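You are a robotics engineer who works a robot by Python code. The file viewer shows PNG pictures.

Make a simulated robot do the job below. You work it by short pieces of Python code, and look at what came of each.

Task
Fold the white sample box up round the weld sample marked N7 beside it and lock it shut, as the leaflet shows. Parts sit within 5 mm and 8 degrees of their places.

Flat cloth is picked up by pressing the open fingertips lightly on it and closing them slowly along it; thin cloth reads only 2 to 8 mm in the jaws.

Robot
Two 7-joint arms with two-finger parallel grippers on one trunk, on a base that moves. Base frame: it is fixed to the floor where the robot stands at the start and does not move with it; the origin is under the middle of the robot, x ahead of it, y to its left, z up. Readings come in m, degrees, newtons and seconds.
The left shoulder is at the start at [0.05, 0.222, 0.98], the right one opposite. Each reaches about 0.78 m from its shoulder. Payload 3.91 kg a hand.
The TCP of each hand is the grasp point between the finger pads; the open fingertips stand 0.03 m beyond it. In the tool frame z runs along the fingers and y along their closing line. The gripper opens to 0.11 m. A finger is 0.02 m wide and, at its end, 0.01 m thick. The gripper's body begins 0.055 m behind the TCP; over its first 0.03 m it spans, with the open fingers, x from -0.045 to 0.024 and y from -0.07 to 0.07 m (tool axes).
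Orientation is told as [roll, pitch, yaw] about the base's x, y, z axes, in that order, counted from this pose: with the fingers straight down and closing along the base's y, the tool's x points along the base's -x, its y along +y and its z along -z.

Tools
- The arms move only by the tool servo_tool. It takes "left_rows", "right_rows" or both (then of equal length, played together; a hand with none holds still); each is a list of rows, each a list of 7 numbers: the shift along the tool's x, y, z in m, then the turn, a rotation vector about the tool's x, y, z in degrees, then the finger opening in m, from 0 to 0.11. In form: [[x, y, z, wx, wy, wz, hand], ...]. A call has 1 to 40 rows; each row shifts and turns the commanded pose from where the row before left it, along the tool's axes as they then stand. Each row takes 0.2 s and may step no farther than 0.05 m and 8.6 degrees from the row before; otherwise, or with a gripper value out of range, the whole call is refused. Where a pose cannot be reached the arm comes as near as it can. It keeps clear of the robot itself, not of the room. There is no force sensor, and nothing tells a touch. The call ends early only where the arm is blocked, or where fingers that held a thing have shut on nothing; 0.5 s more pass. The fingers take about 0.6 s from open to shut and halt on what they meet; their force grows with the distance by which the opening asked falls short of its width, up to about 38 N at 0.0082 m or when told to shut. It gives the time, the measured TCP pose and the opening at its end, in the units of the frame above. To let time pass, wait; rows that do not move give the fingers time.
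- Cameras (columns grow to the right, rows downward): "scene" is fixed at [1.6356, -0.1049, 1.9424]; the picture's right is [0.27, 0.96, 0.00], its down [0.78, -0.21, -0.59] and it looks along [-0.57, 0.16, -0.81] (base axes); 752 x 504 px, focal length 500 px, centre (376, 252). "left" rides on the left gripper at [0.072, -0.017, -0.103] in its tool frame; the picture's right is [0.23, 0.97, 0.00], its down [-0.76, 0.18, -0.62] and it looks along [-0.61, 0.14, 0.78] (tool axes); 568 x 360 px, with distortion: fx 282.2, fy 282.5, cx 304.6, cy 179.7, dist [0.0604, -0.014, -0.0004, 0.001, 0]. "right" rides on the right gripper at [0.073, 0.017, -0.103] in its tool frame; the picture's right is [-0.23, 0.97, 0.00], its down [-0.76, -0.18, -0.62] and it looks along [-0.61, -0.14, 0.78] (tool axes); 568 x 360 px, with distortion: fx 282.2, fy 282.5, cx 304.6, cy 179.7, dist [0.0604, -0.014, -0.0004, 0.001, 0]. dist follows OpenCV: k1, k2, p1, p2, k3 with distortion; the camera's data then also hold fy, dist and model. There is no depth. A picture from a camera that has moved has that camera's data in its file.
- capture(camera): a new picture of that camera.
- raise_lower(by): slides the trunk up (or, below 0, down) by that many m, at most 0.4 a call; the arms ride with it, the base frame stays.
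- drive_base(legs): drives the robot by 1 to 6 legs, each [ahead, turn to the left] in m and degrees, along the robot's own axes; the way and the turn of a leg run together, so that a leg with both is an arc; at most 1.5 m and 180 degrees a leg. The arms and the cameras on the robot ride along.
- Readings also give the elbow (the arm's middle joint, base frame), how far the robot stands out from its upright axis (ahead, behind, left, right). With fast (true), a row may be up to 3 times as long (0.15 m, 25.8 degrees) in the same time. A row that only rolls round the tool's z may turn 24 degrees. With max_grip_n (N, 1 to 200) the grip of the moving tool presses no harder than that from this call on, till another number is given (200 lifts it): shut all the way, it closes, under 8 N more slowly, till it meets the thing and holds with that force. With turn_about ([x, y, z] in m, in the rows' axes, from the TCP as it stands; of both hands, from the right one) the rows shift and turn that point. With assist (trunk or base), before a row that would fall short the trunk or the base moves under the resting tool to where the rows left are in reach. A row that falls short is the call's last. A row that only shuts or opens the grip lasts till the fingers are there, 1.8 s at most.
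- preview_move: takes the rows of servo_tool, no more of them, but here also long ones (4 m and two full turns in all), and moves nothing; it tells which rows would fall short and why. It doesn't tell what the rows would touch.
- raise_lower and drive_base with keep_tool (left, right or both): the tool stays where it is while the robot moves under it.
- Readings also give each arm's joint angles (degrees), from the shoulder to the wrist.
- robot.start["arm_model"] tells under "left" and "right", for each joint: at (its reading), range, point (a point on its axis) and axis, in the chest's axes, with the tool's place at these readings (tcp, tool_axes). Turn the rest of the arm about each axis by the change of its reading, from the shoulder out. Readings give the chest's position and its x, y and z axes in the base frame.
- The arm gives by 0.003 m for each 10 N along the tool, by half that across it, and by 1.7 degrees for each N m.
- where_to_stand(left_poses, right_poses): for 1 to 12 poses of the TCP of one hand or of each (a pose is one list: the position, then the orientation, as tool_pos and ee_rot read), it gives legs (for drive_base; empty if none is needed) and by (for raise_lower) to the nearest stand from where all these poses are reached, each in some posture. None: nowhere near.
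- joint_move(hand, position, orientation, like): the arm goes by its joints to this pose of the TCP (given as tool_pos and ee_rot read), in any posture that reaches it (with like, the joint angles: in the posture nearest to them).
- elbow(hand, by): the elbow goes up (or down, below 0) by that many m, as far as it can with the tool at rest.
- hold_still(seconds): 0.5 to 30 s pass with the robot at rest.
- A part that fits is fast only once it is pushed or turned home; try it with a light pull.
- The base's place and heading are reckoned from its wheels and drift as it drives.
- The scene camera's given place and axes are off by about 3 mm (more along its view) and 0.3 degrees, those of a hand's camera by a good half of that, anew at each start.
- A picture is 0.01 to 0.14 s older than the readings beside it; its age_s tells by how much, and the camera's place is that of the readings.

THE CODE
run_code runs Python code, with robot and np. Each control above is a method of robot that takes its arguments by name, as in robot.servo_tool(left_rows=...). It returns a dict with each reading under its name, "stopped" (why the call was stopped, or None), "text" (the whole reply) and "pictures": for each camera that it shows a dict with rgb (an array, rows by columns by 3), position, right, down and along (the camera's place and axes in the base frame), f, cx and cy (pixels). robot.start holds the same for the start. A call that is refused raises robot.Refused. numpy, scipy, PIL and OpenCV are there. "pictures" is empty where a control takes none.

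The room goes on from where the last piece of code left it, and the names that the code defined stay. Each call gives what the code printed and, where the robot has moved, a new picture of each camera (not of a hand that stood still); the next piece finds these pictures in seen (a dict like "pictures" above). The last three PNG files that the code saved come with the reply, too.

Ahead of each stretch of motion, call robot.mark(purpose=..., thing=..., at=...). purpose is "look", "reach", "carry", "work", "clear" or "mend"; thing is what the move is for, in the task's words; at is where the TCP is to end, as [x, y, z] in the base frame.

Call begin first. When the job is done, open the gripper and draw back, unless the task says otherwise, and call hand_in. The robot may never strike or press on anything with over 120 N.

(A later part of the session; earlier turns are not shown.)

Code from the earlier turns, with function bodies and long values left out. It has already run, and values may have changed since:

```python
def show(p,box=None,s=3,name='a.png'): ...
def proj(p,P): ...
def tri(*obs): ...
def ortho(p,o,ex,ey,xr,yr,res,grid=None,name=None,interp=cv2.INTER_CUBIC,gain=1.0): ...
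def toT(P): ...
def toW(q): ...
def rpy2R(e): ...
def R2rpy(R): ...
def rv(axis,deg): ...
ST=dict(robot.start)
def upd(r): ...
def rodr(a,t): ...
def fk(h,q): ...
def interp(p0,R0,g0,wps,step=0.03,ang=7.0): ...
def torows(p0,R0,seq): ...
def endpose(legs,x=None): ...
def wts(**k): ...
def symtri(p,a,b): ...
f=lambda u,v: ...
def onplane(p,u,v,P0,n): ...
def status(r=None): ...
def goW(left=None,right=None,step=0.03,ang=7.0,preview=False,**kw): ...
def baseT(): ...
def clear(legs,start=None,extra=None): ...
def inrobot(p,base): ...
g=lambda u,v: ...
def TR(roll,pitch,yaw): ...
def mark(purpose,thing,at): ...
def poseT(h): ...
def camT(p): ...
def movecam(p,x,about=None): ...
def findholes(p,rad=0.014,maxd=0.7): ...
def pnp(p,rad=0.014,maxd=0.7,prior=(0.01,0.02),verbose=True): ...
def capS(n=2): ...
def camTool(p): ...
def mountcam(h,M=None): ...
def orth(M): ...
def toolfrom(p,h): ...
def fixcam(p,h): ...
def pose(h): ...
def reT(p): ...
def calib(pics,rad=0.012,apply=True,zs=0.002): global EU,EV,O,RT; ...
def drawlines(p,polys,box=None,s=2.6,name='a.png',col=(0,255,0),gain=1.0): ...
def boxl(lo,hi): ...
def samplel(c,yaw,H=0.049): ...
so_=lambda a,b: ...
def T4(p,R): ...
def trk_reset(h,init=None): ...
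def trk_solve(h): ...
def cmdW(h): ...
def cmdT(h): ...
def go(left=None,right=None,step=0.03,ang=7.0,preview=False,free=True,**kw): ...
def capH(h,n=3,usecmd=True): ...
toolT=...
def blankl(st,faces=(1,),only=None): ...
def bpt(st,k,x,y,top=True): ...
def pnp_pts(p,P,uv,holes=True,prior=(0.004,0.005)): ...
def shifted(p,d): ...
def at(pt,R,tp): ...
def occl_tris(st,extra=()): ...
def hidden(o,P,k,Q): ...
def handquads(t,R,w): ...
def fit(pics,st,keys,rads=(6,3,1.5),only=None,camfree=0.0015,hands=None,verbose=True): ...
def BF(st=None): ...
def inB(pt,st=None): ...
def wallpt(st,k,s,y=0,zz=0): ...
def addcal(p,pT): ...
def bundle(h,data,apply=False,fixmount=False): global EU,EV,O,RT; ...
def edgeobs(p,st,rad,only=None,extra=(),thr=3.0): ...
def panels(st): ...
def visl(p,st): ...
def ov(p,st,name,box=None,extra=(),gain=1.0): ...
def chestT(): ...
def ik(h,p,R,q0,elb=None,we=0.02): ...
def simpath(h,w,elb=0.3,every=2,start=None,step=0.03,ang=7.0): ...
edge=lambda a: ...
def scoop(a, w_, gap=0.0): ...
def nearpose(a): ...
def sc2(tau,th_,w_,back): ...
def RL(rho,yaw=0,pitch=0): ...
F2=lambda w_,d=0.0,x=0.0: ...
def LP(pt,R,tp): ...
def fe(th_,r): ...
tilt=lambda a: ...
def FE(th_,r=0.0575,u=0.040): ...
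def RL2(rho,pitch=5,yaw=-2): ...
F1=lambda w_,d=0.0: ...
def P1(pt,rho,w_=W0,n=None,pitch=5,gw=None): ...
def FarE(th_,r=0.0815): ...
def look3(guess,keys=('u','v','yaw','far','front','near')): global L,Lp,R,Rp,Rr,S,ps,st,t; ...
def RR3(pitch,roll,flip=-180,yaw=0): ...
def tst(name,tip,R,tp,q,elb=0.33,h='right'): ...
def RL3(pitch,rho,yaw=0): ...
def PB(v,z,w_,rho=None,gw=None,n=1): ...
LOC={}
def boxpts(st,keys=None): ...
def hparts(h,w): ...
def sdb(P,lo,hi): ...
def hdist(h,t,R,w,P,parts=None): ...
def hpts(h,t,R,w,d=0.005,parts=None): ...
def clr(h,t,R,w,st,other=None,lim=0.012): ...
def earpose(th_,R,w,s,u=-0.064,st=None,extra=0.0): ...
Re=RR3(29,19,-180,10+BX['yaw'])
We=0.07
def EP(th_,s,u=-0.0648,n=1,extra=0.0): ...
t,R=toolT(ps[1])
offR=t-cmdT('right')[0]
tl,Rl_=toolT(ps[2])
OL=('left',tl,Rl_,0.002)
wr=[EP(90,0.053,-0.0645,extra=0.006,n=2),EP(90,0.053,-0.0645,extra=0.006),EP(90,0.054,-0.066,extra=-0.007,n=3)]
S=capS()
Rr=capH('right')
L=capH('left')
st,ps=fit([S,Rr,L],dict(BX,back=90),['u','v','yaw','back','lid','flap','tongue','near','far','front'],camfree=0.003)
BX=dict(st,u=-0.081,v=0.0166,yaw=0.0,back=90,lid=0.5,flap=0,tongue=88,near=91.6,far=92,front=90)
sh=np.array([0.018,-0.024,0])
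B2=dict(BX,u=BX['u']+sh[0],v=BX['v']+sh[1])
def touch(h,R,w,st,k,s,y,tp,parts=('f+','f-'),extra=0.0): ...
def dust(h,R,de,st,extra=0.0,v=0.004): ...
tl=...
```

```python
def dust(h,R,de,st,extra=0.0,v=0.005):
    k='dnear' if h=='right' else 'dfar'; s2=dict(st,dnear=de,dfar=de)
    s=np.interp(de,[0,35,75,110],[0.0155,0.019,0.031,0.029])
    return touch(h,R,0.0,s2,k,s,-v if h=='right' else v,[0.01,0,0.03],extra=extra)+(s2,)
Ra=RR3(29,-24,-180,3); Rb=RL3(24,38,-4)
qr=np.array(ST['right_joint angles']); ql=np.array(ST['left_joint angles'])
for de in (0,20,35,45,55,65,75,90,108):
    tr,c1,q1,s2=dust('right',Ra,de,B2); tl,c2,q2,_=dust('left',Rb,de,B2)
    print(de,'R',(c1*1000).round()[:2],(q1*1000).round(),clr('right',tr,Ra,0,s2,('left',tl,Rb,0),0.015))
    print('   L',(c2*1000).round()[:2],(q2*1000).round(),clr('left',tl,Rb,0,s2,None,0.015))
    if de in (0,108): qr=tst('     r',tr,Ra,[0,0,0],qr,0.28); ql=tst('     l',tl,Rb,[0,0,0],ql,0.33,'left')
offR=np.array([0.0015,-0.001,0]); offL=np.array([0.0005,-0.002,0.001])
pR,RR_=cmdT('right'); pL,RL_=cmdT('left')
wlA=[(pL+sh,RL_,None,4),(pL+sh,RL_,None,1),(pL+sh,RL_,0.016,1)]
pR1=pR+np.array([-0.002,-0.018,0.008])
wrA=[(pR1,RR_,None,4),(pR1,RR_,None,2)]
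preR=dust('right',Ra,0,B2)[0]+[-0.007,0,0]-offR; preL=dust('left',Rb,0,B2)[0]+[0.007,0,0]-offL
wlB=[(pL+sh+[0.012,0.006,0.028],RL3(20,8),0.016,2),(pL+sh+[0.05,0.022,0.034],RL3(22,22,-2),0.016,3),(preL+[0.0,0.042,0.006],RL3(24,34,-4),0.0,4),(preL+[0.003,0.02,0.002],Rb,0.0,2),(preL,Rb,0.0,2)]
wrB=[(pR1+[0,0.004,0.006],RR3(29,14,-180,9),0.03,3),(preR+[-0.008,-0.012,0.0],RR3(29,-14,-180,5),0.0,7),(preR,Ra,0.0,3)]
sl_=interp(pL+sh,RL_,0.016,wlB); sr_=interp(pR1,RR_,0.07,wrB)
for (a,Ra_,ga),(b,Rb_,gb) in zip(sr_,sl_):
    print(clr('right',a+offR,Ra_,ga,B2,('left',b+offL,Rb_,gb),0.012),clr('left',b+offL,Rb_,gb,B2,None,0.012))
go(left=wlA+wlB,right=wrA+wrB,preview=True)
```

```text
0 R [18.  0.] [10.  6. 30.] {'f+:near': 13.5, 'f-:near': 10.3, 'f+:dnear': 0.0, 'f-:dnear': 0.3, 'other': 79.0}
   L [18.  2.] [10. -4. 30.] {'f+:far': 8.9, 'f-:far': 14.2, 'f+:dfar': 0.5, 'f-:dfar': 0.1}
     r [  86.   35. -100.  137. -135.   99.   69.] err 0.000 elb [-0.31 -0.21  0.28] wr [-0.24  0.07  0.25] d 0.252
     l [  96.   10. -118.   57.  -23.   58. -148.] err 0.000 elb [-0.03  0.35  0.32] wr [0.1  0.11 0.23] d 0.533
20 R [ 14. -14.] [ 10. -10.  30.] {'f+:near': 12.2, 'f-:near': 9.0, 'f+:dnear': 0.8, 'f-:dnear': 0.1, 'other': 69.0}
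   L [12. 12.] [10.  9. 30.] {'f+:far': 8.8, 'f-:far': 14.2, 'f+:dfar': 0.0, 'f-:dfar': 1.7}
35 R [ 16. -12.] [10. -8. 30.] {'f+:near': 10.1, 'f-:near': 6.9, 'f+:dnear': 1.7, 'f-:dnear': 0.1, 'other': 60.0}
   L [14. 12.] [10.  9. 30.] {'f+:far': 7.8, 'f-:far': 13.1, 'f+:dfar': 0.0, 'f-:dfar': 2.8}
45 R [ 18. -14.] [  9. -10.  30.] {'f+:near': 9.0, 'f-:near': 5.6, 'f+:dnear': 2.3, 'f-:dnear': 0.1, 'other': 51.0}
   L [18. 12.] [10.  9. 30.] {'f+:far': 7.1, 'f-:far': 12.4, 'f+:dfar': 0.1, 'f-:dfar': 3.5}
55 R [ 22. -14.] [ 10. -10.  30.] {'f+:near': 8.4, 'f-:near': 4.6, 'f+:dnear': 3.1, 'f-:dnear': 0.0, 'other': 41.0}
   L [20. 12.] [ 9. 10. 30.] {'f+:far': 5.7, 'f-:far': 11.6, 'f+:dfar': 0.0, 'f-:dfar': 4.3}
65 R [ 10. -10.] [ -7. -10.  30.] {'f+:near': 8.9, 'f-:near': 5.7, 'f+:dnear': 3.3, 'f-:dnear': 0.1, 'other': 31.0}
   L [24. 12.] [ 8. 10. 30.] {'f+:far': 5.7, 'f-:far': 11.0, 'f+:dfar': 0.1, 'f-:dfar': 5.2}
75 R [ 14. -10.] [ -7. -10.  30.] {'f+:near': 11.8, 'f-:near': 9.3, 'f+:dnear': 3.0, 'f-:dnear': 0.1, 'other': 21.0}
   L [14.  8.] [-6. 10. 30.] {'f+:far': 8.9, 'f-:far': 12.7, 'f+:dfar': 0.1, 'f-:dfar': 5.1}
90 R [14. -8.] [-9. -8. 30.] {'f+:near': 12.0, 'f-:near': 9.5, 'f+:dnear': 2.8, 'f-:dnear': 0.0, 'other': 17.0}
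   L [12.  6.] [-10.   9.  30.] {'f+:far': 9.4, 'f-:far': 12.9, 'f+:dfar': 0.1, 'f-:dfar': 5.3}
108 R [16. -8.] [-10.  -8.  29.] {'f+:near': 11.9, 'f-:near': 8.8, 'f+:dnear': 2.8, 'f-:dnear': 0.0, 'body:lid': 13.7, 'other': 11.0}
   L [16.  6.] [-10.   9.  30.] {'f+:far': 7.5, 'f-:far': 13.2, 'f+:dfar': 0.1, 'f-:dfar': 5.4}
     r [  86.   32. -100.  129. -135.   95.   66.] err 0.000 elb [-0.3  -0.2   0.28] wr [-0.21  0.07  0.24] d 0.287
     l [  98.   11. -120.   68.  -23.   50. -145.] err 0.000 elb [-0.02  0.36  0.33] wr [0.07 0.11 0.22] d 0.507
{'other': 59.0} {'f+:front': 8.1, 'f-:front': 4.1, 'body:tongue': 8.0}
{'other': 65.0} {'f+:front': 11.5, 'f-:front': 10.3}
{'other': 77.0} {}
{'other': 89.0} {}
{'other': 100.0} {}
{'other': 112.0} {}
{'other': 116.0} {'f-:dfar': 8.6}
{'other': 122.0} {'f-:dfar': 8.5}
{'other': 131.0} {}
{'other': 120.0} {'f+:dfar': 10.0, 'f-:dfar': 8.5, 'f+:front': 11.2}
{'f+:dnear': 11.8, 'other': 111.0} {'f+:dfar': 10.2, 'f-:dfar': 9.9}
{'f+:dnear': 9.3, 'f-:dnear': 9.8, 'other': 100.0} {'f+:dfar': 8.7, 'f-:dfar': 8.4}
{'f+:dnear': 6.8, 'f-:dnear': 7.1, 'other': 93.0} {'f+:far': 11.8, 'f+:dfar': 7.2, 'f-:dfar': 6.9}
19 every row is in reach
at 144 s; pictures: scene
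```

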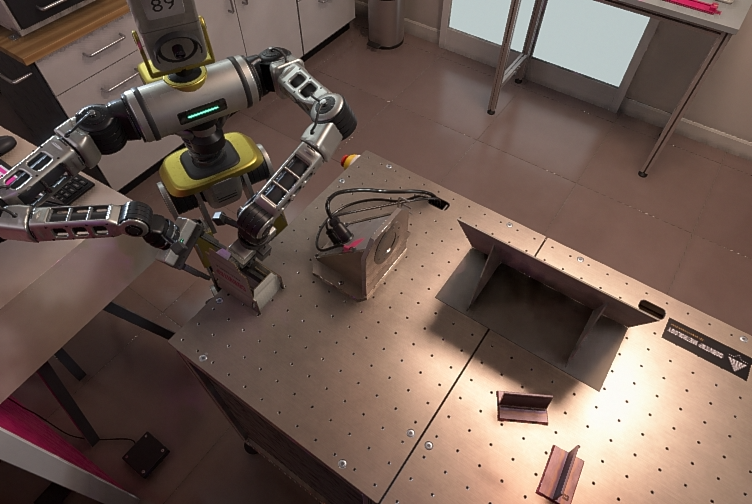

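```python
Rb=RL3(27,38,-4); preL=dust('left',Rb,0,B2)[0]+[0.007,0,0]-offL
wlB=[(pL+sh+[0.012,0.005,0.029],RL3(20,7),0.016,2),(pL+sh+[0.05,0.026,0.038],RL3(23,22,-2),0.016,3),(preL+[0.002,0.047,0.010],RL3(26,34,-4),0.0,4),(preL+[0.005,0.02,0.004],Rb,0.0,2),(preL,Rb,0.0,2)]
mark('carry','sample box',wlA[-1][0])
r=go(left=wlA,right=wrA,free=False)
if not r['stopped'] and ST['left_gripper_width']>0.012:
    mark('reach','dust flaps of the sample box',preL)
    r=go(left=wlB,right=wrB)
S=capS(); Rr=capH('right'); L=capH('left')
st,ps=fit([S,Rr,L],B2,['u','v','yaw','back','lid','near','far','front'],camfree=0.003)
ov(ps[1],st,'a.png'); ov(ps[2],st,'b.png'); ov(S,st,'c.png',box=(150,190,370,360))
```

```text
left dev mm [ 1.2 -0.5  0.3] deg [0.1 0.1 0.2] left cmd [-0.0888  0.038   0.0712] [ 0.4 20.   0.1] w 0.0159 q [97.5, 1.0, -111.5, 71.3, -54.4, 74.1, -96.1] elb [-0.04  0.31  0.33]
right dev mm [ 0.4 -1.4 -0.8] deg [-0.1  0.   0.2] right cmd [-0.1783 -0.03    0.0954] [-21.5  27.3 179.8] w 0.0703 q [79.2, 71.9, -89.5, 133.9, -98.3, 51.1, 33.7] elb [-0.49 -0.27  0.28]
t 145.9 rows 6 chest 1.1812
left dev mm [-0.6 -2.3  1.4] deg [-0.  -0.2 -0.1] left cmd [0.0257 0.0113 0.0925] [-41.3  20.9 -21.5] w 0.0 q [83.5, 9.9, -93.4, 50.0, -47.0, 70.6, -141.1] elb [-0.03  0.35  0.27]
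right dev mm [ 0.4 -1.5  0. ] deg [0.1 0.  0.3] right cmd [-0.1544  0.0056  0.0954] [  27.    26.3 -164.3] w 0.0002 q [85.3, 35.6, -99.6, 138.7, -135.7, 99.7, 70.0] elb [-0.31 -0.21  0.28]
t 149.1 rows 13 chest 1.1823
fit {'u': -0.0633, 'v': -0.0059, 'yaw': 0.4, 'back': 90.2, 'lid': 0.3, 'near': 93.6, 'far': 91.9, 'front': 89.7} cam mm [ 1.1 -0.9 -1.3 -0.1 -2.   2.4] n 590 inl 0.79
at 149 s; pictures: scene, right, left, a.png, b.png, c.png
```

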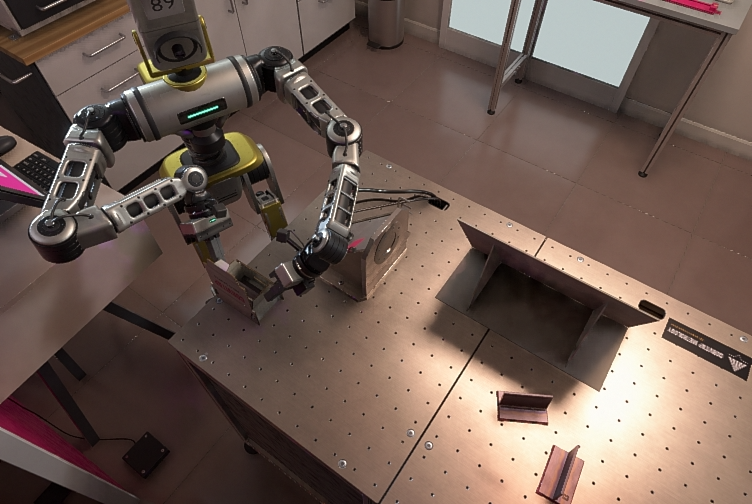

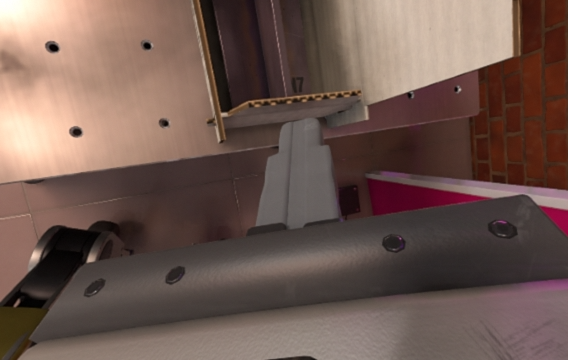

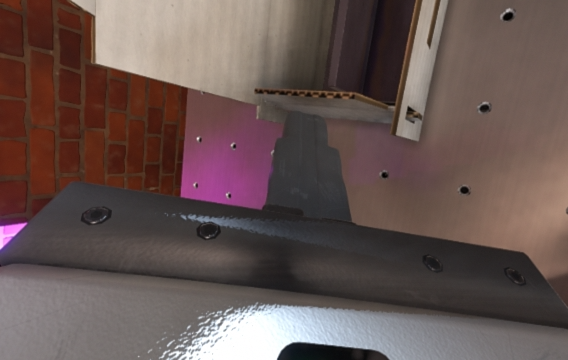

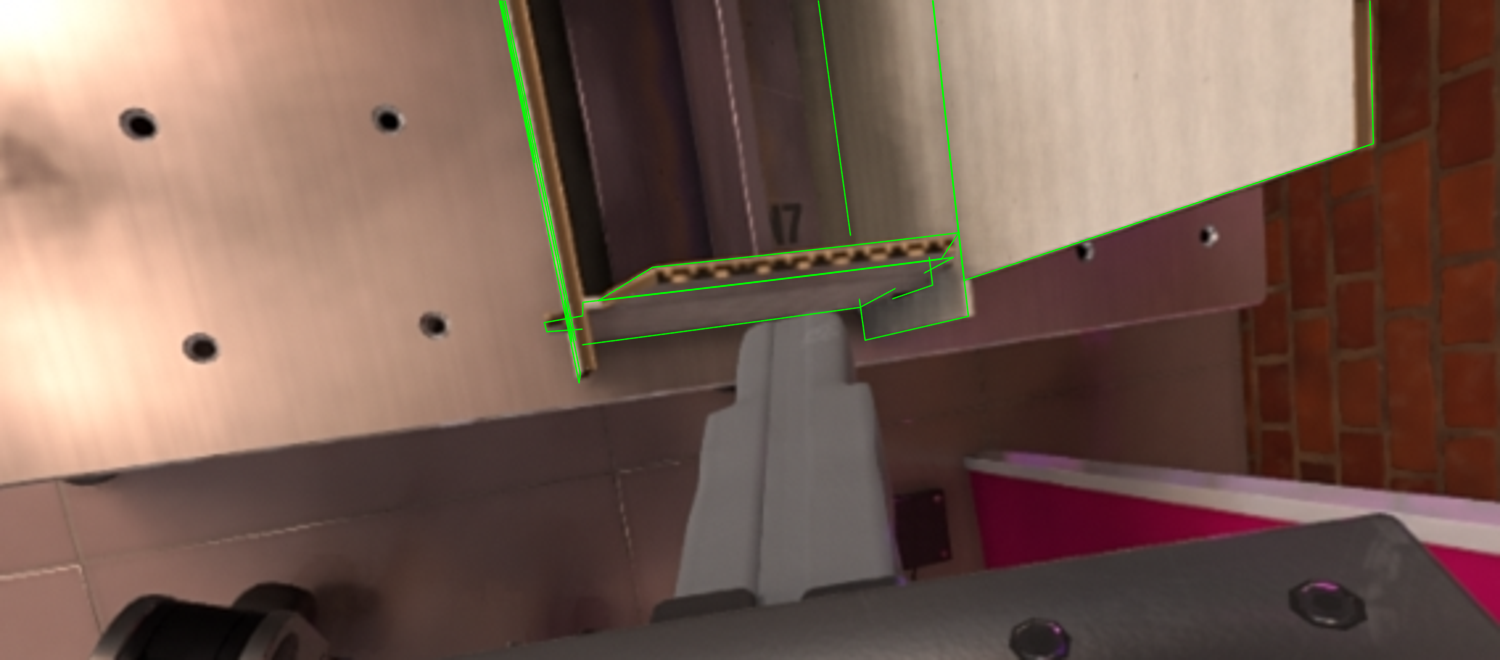

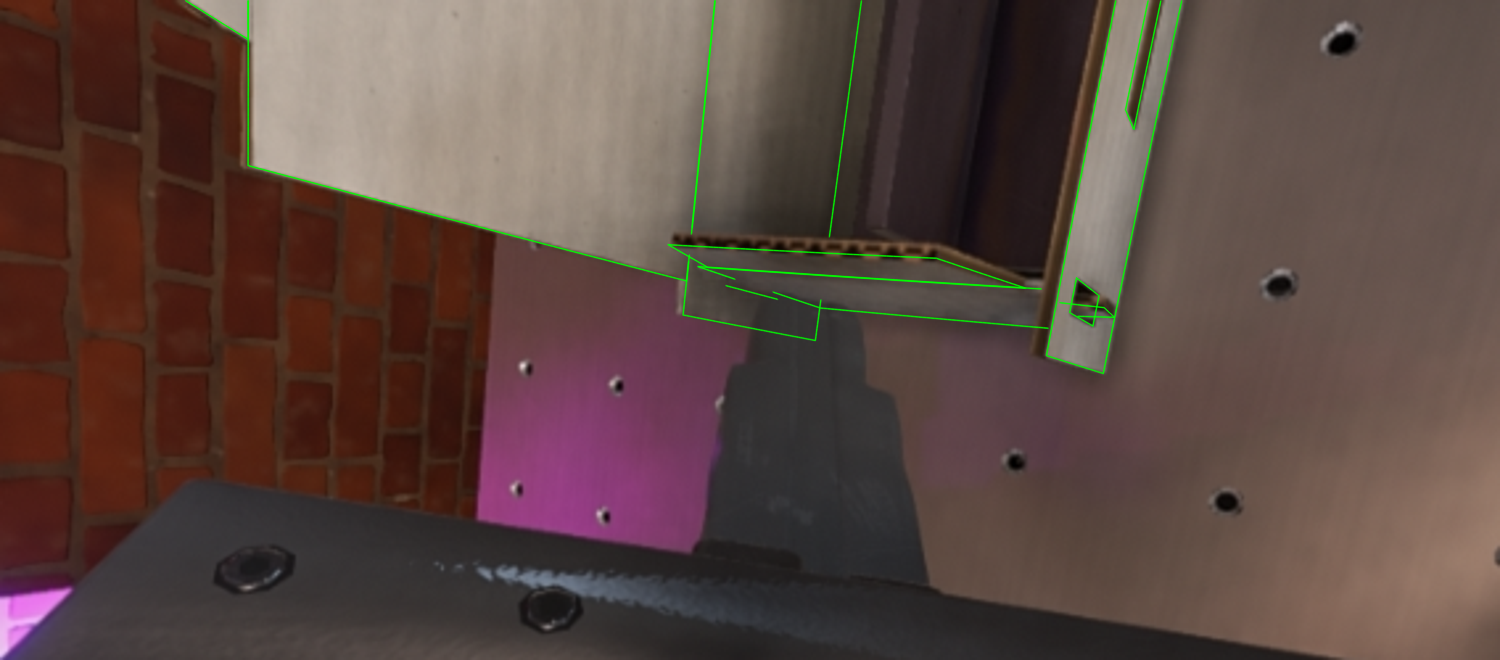

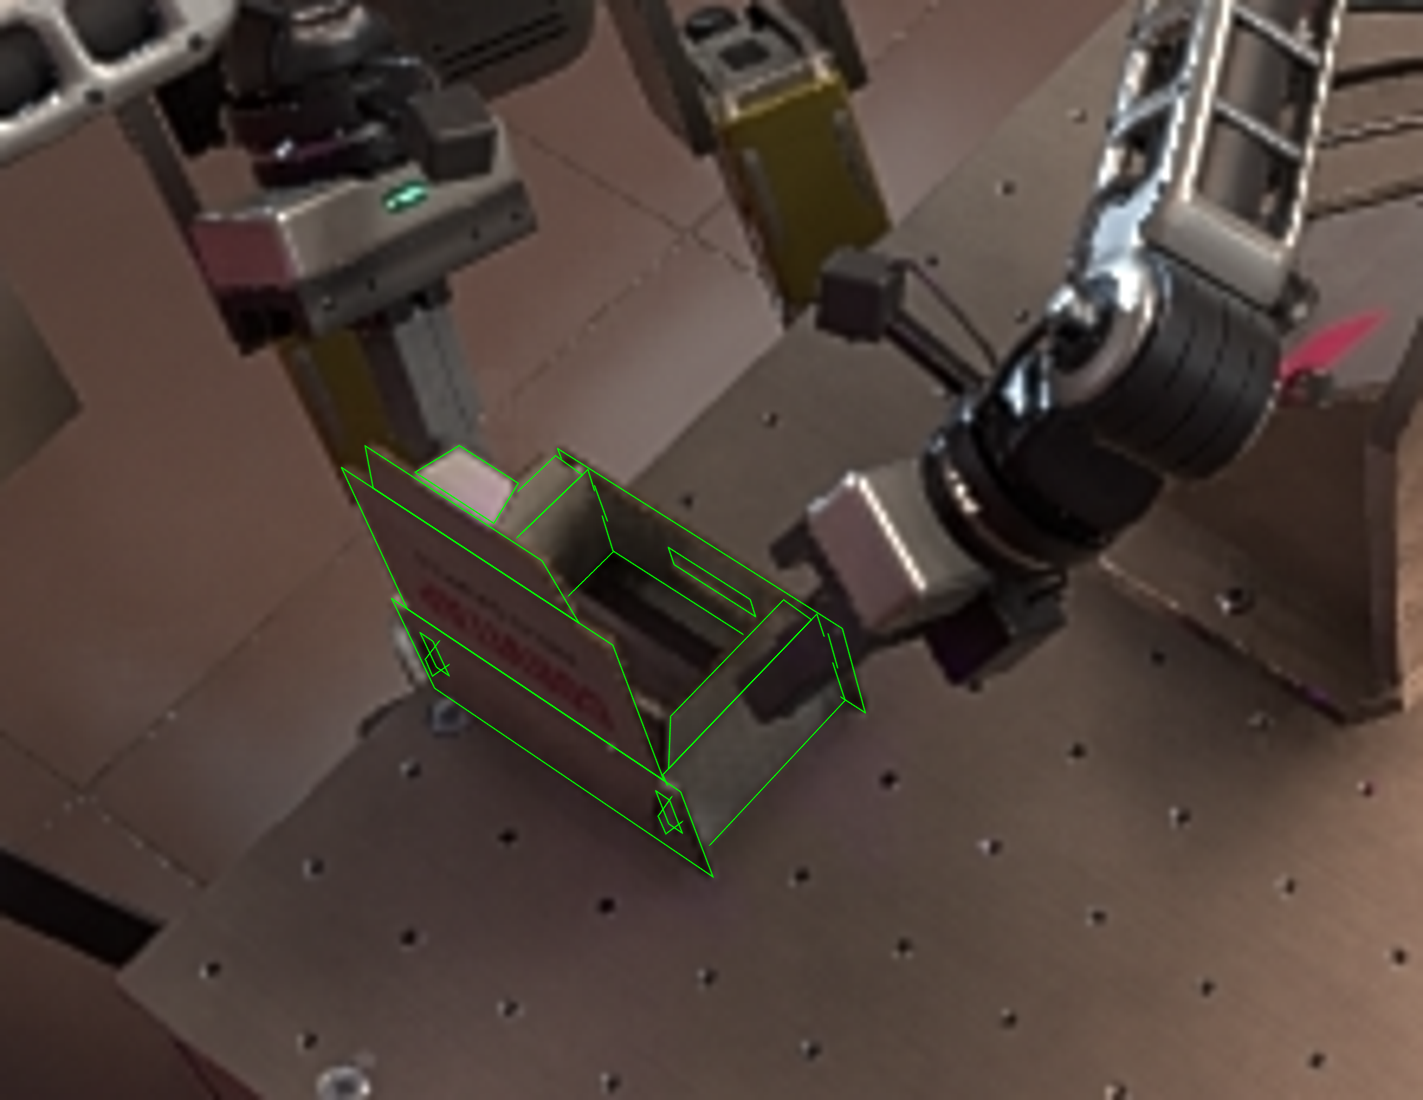

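```python
BX=dict(st,near=92,far=92)
offR=toolT(ps[1])[0]-cmdT('right')[0]; offL=toolT(ps[2])[0]-cmdT('left')[0]
Lp,_=pnp(L,0.008); print('left pnp off',(toolT(Lp)[0]-cmdT('left')[0])*1000)
Rp,_=pnp(Rr,0.008); print('right pnp off',(toolT(Rp)[0]-cmdT('right')[0])*1000)
sm=samplel(inB([0,0,0.0025]),BX['yaw'])
drawlines(ps[1],sm,(180,0,380,150),7,'a.png',gain=1.6); drawlines(ps[2],sm,(260,0,460,150),7,'b.png',gain=1.8); drawlines(S,sm,(200,250,290,330),14,'c.png',gain=2.0)
```

```text
holes 8 med err 0.39 bad 0 dpos mm [-0.1724 -4.4455  3.7805] drot [ 0.4856  0.0156 -0.1093]
left pnp off [-0.3264 -3.5474  3.2245]
holes 6 med err 0.22 bad 0 dpos mm [ 2.1248 -4.0513  1.5375] drot [0.6772 0.6885 0.2622]
right pnp off [ 0.8139 -2.6628  1.2768]
at 149 s; pictures: a.png, b.png, c.png
```

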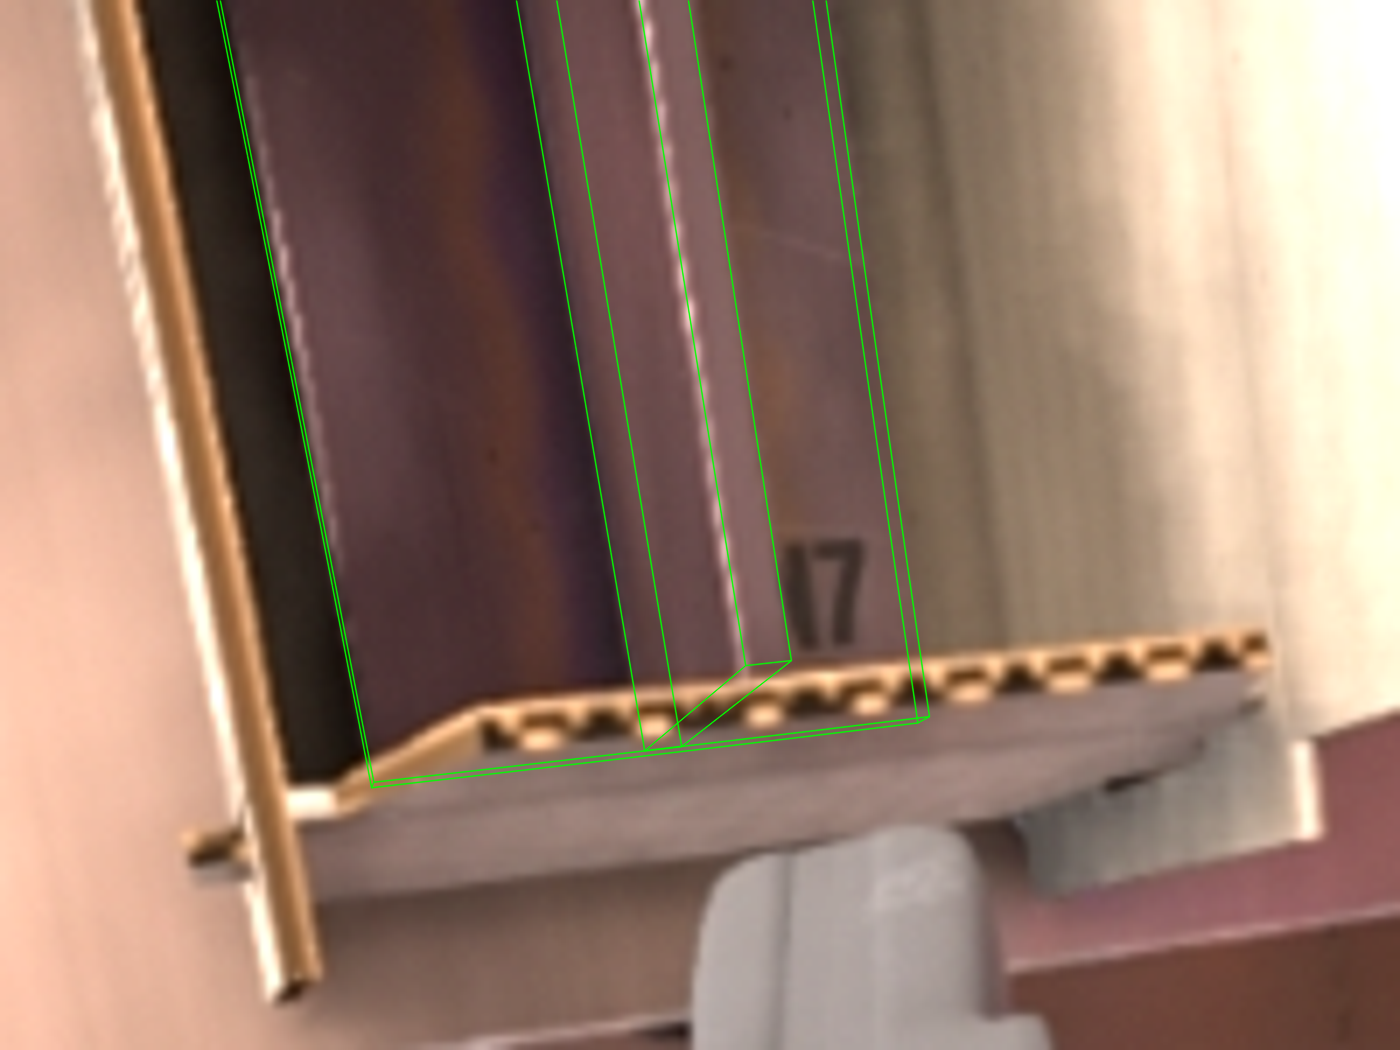

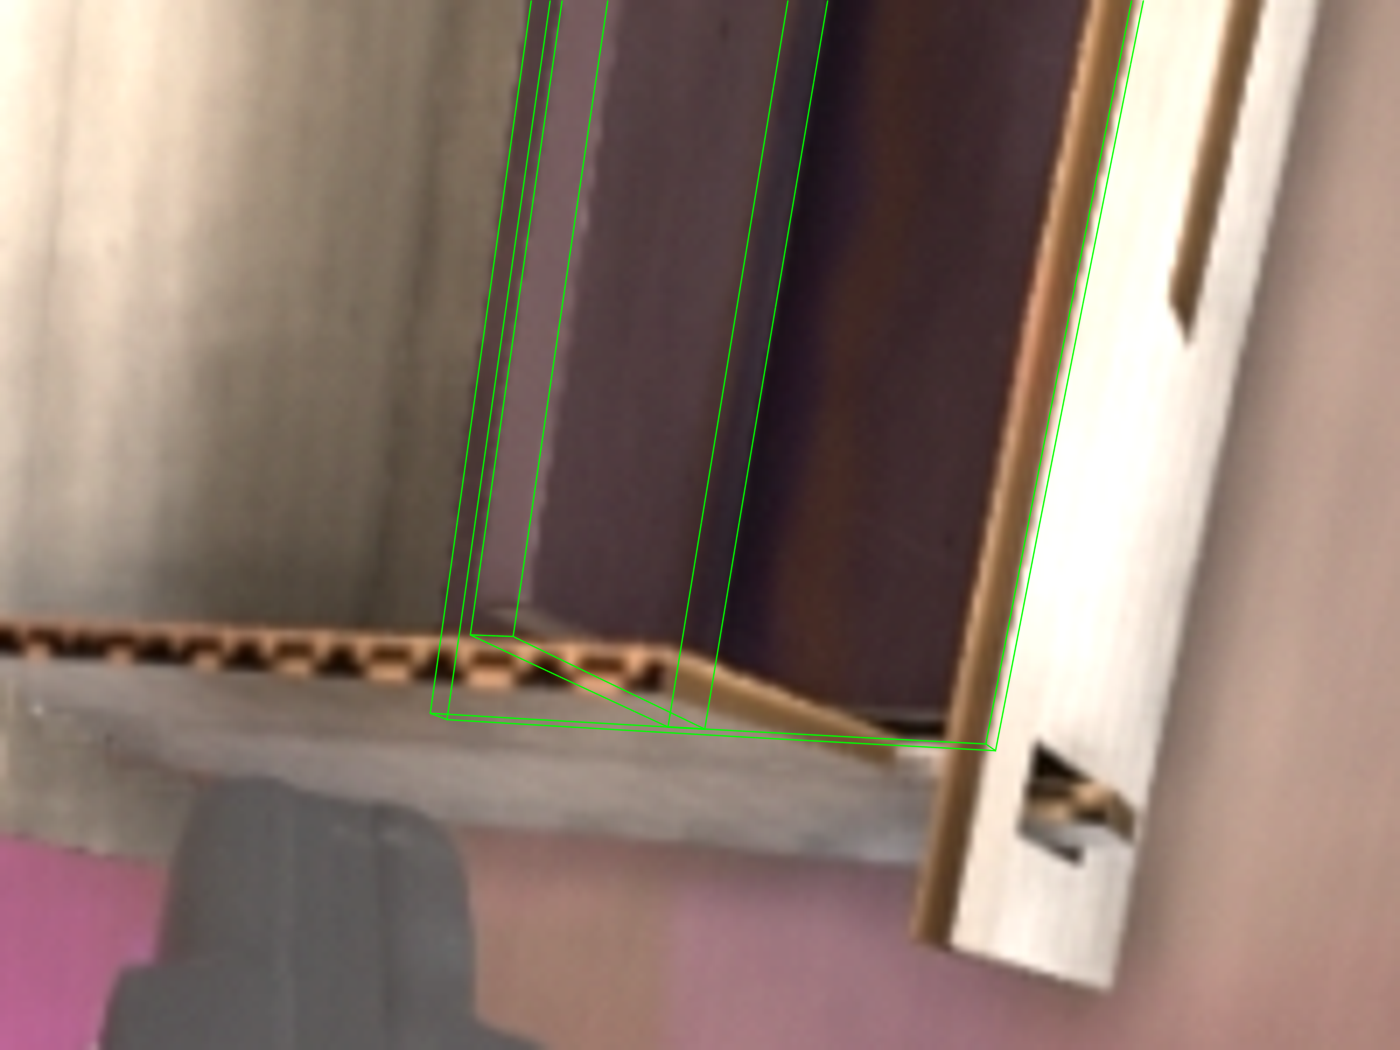

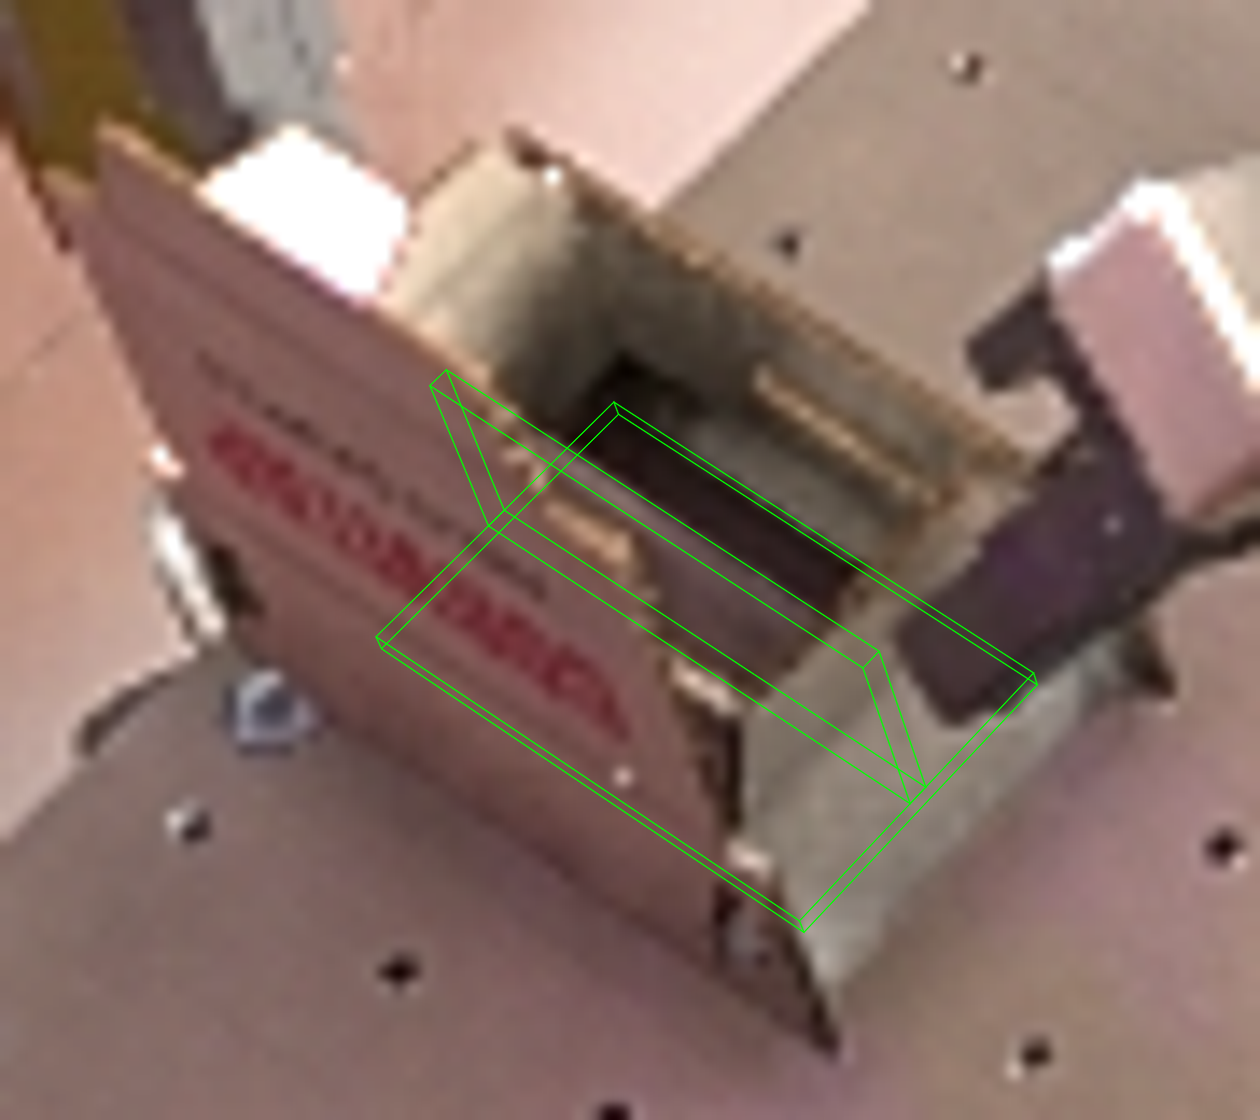

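```python
offR=np.array([0.001,-0.0015,0.0]); offL=np.array([-0.0002,-0.0025,0.0025])
des=(-8,6,20,33,44,53,62,72,84,96,107)
wr=[(dust('right',Ra,d,BX)[0]-offR,Ra,0.0,1) for d in des]; wl=[(dust('left',Rb,d,BX)[0]-offL,Rb,0.0,1) for d in des]
print(clr('right',wr[-1][0]+offR,Ra,0,dict(BX,dnear=107,dfar=107),('left',wl[-1][0]+offL,Rb,0),0.016))
mark('work','dust flaps of the sample box',wl[-1][0])
r=go(left=wl,right=wr,free=False)
S=capS(); Rr=capH('right'); L=capH('left')
st,ps=fit([S,Rr,L],dict(BX,dnear=102,dfar=102),['u','v','yaw','back','lid','front','dnear','dfar'],camfree=0.003)
for h,p,k in (('right',ps[1],'dnear'),('left',ps[2],'dfar')):
    t,R=toolT(p); print(h,[(d,round(1000*min(hdist(h,t,R,0,boxpts(dict(st,**{k:d}),[k])[k]).values()),1)) for d in (95,100,105,110,115)])
ov(ps[1],st,'a.png'); ov(ps[2],st,'b.png'); ov(S,st,'c.png',box=(150,190,370,360))
```

```text
{'f+:near': 12.0, 'f-:near': 9.1, 'f+:dnear': 2.9, 'f-:dnear': 0.1, 'body:lid': 14.0, 'body:flap': 15.5, 'other': 18.0}
left dev mm [1.2 0.1 5.6] deg [-0.2 -0.1  0.2] left cmd [-0.0156  0.0138  0.0839] [-41.2  21.  -21.4] w 0.0 q [84.6, 15.0, -96.8, 65.1, -47.1, 61.8, -134.8] elb [-0.02  0.38  0.27]
right dev mm [0.7 0.5 0.4] deg [-0.   0.3 -0.2] right cmd [-0.1125  0.0079  0.0876] [  27.    26.3 -164.3] w 0.0002 q [85.9, 31.7, -99.7, 129.2, -135.0, 95.4, 66.5] elb [-0.3  -0.2   0.27]
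t 151.7 rows 11 chest 1.1809
fit {'u': -0.0788, 'v': -0.0076, 'yaw': 0.5, 'back': 90.3, 'lid': 0.9, 'front': 90.3, 'dnear': 44.2, 'dfar': 145.9} cam mm [ -2.    2.1   0.3 -12.8  -4.2  -0.7] n 399 inl 0.82
right [(95, np.float64(2.5)), (100, np.float64(3.8)), (105, np.float64(5.2)), (110, np.float64(6.7)), (115, np.float64(8.4))]
left [(95, np.float64(-3.6)), (100, np.float64(-3.1)), (105, np.float64(-2.5)), (110, np.float64(-1.8)), (115, np.float64(-1.1))]
at 152 s; pictures: scene, right, left, a.png, b.png, c.png
```

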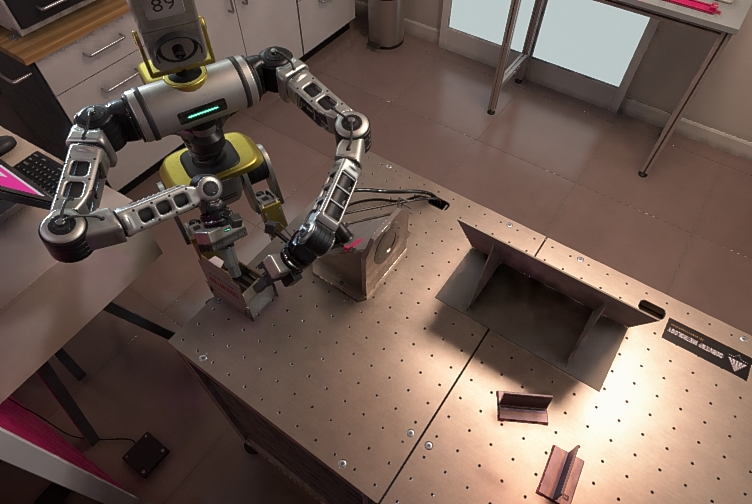

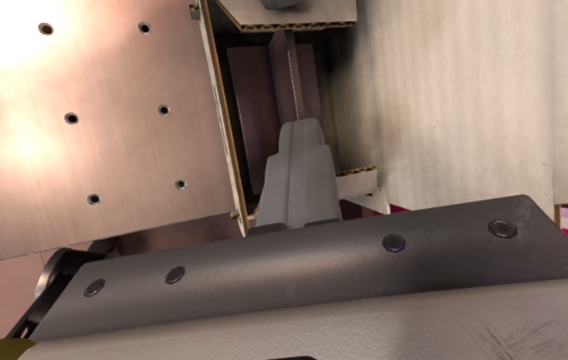

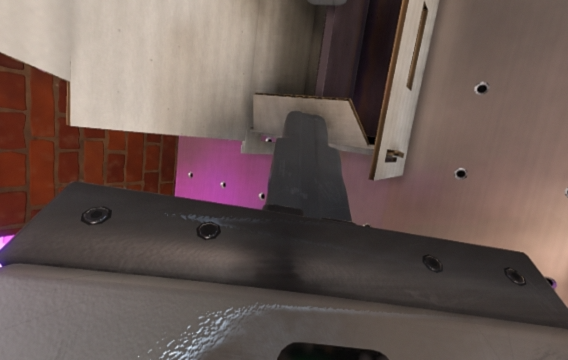

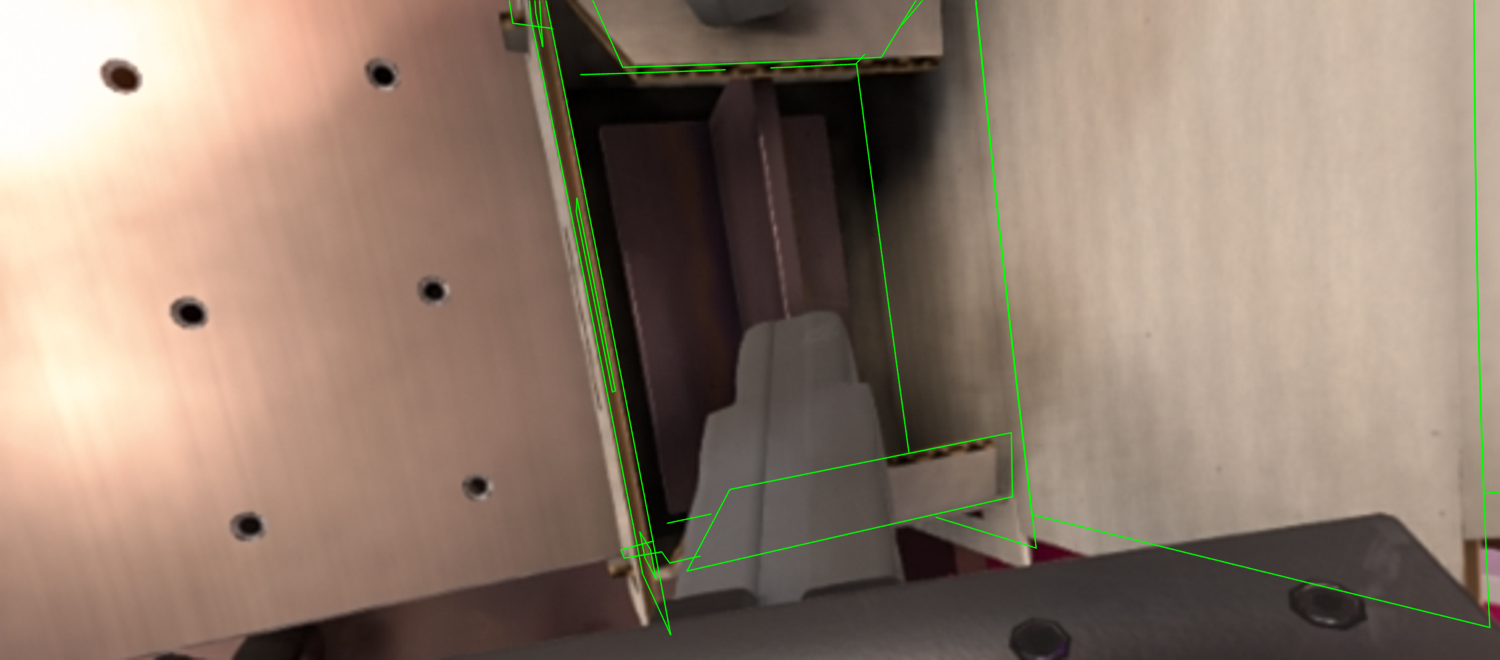

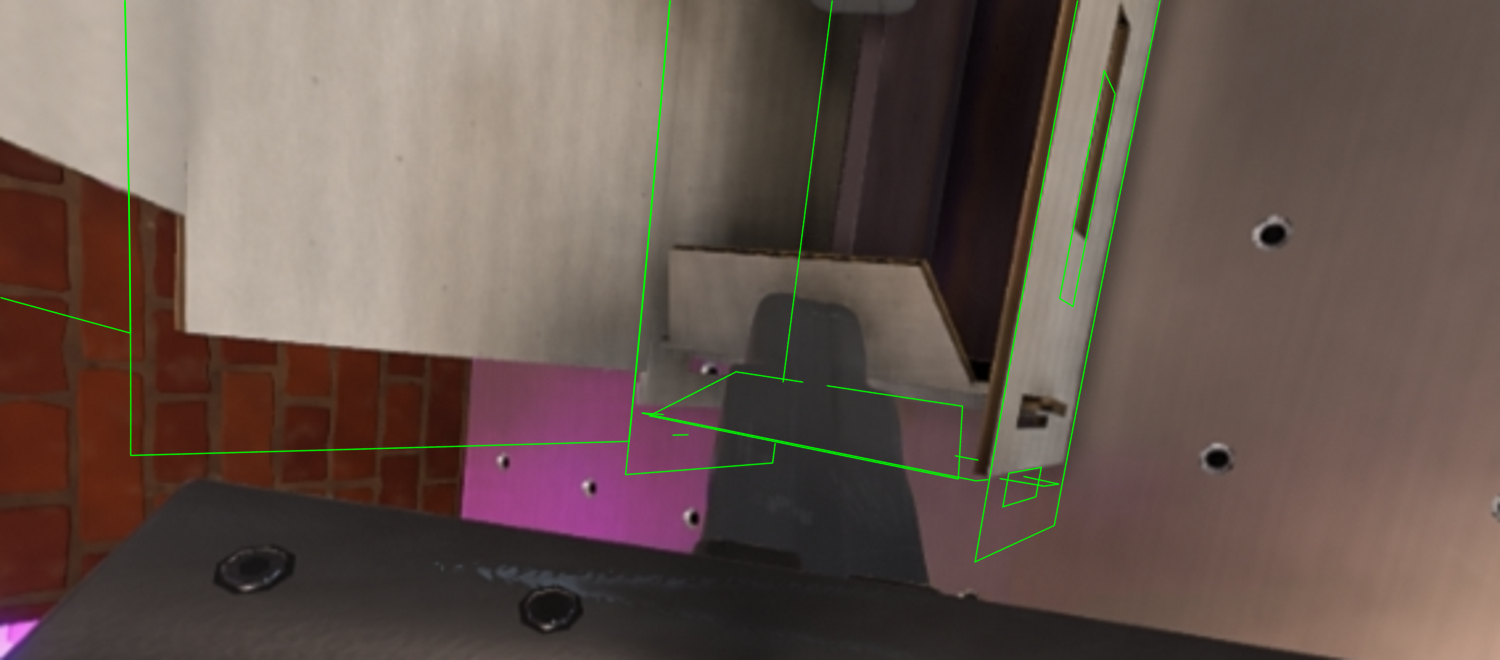

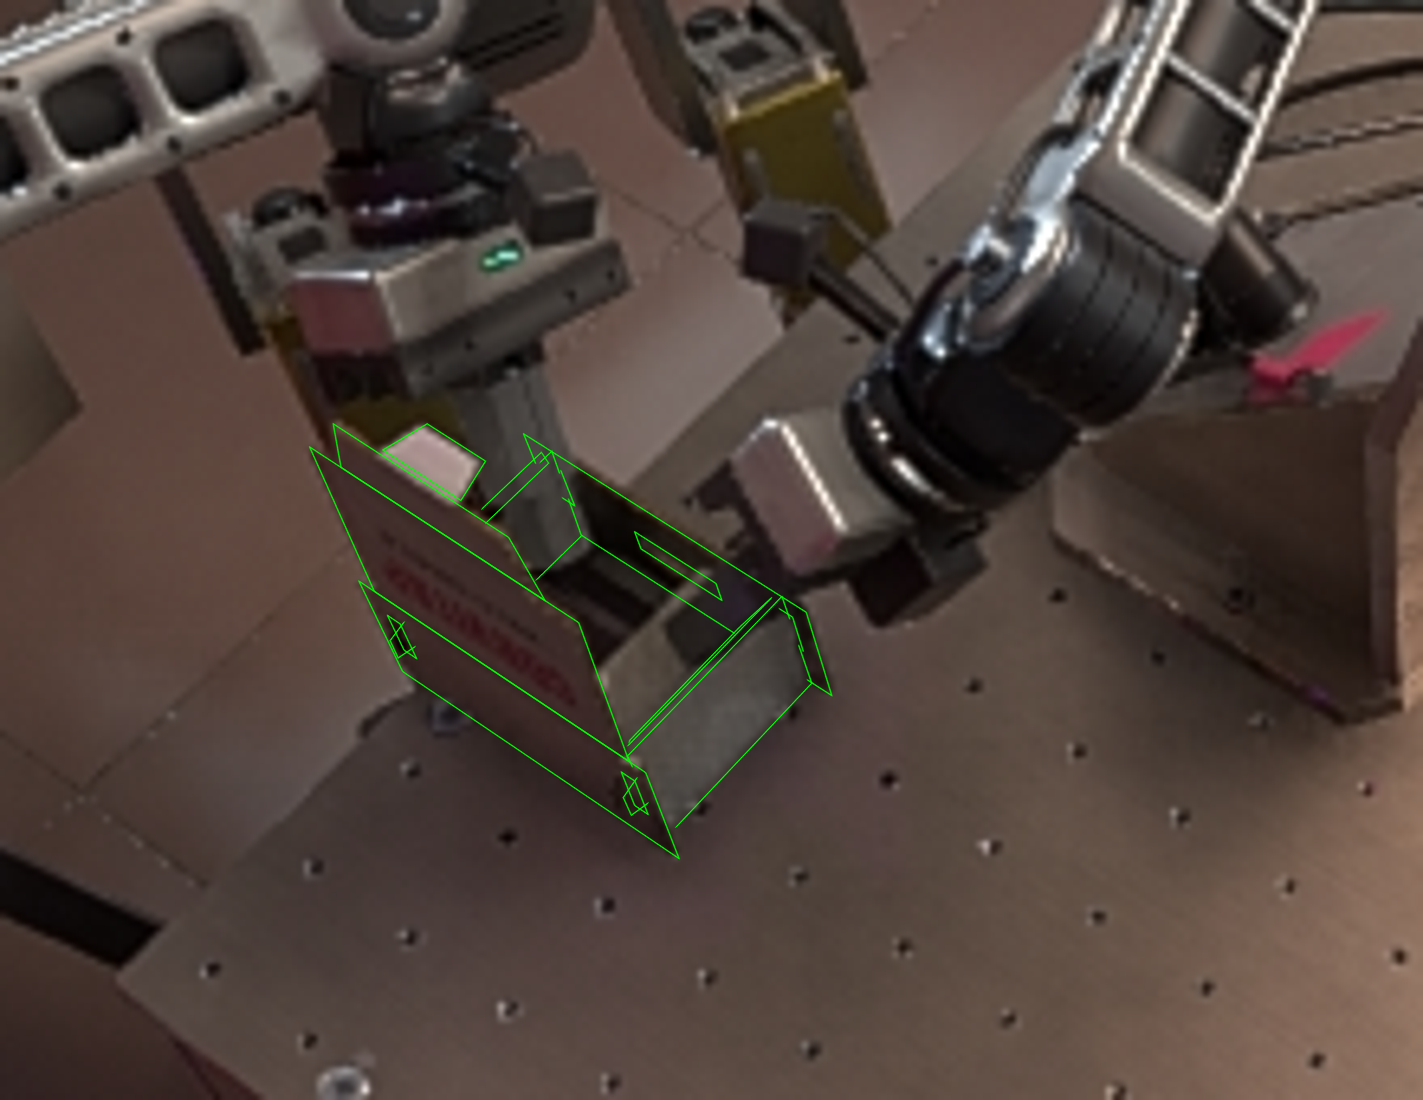

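```python
Rr=capH('right',usecmd=False); L=capH('left',usecmd=False)
Rp,_=pnp(Rr,0.008); Lp,_=pnp(L,0.008)
g0=dict(BX,u=-0.0795,v=-0.007,yaw=0.5,dnear=45,dfar=70)
st,ps=fit([S,Rp,Lp],g0,['u','v','yaw','dnear','dfar'],camfree=0.0015)
st,ps=fit([S,Rp,Lp],st,['u','v','yaw','back','lid','front','dnear','dfar'],camfree=0.0015)
c,RB=BF(st)
for h,p,k in (('right',ps[1],'dnear'),('left',ps[2],'dfar')):
    t,R=toolT(p); print(h,(t-cmdT(h)[0])*1000,clr(h,t,R,0,st,None,0.02))
    for tp in ([.01,0,.03],[-.01,0,.03],[-.01,-.009,.03],[-.01,.009,.03]): print('   ',RB.T@(t+R@tp-c))
sm=samplel(inB([0,0,0.0025],st),st['yaw'])
ov(ps[1],st,'a.png',extra=sm,box=(150,0,450,250)); ov(ps[2],st,'b.png',box=(180,0,480,200)); ov(S,st,'c.png',box=(180,220,320,330))
```

```text
holes 6 med err 0.19 bad 0 dpos mm [-0.5451 -3.1896  0.8476] drot [ 0.5108 -0.0881  0.087 ]
holes 5 med err 0.21 bad 0 dpos mm [-0.6488 -2.2351  1.5889] drot [ 0.2875 -0.1464 -0.0279]
fit {'u': -0.079, 'v': -0.0071, 'yaw': 0.2, 'dnear': 48.9, 'dfar': 68.2} cam mm [ 1.1  0.7 -0.6  1.9 -0.8 -3.8] n 551 inl 0.8
fit {'u': -0.0803, 'v': -0.0068, 'yaw': 0.3, 'back': 90.3, 'lid': 1.0, 'front': 90.8, 'dnear': 52.1, 'dfar': 65.3} cam mm [ 0.8  1.  -0.9  0.8 -1.4 -4.2] n 559 inl 0.81
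right [ 1.1148 -0.6453 -0.0825] {'f+:dnear': 3.5, 'f-:dnear': -0.3, 'f-:front': 19.2, 'body:lid': 5.2, 'body:flap': 9.1}
    [-0.0074  0.0067  0.0678]
    [-0.0247  0.002   0.059 ]
    [-0.0251  0.0103  0.0554]
    [-0.0243 -0.0062  0.0626]
left [ 1.4793 -2.9074  2.5198] {'f+:far': -2.5, 'f-:far': 1.5, 'f+:dfar': -3.2, 'f-:dfar': 0.6, 'f+:front': 17.7}
    [0.0428 0.0054 0.0689]
    [ 0.0602 -0.0015  0.0618]
    [ 0.0597 -0.0086  0.0673]
    [0.0608 0.0056 0.0562]
at 152 s; pictures: a.png, b.png, c.png
```

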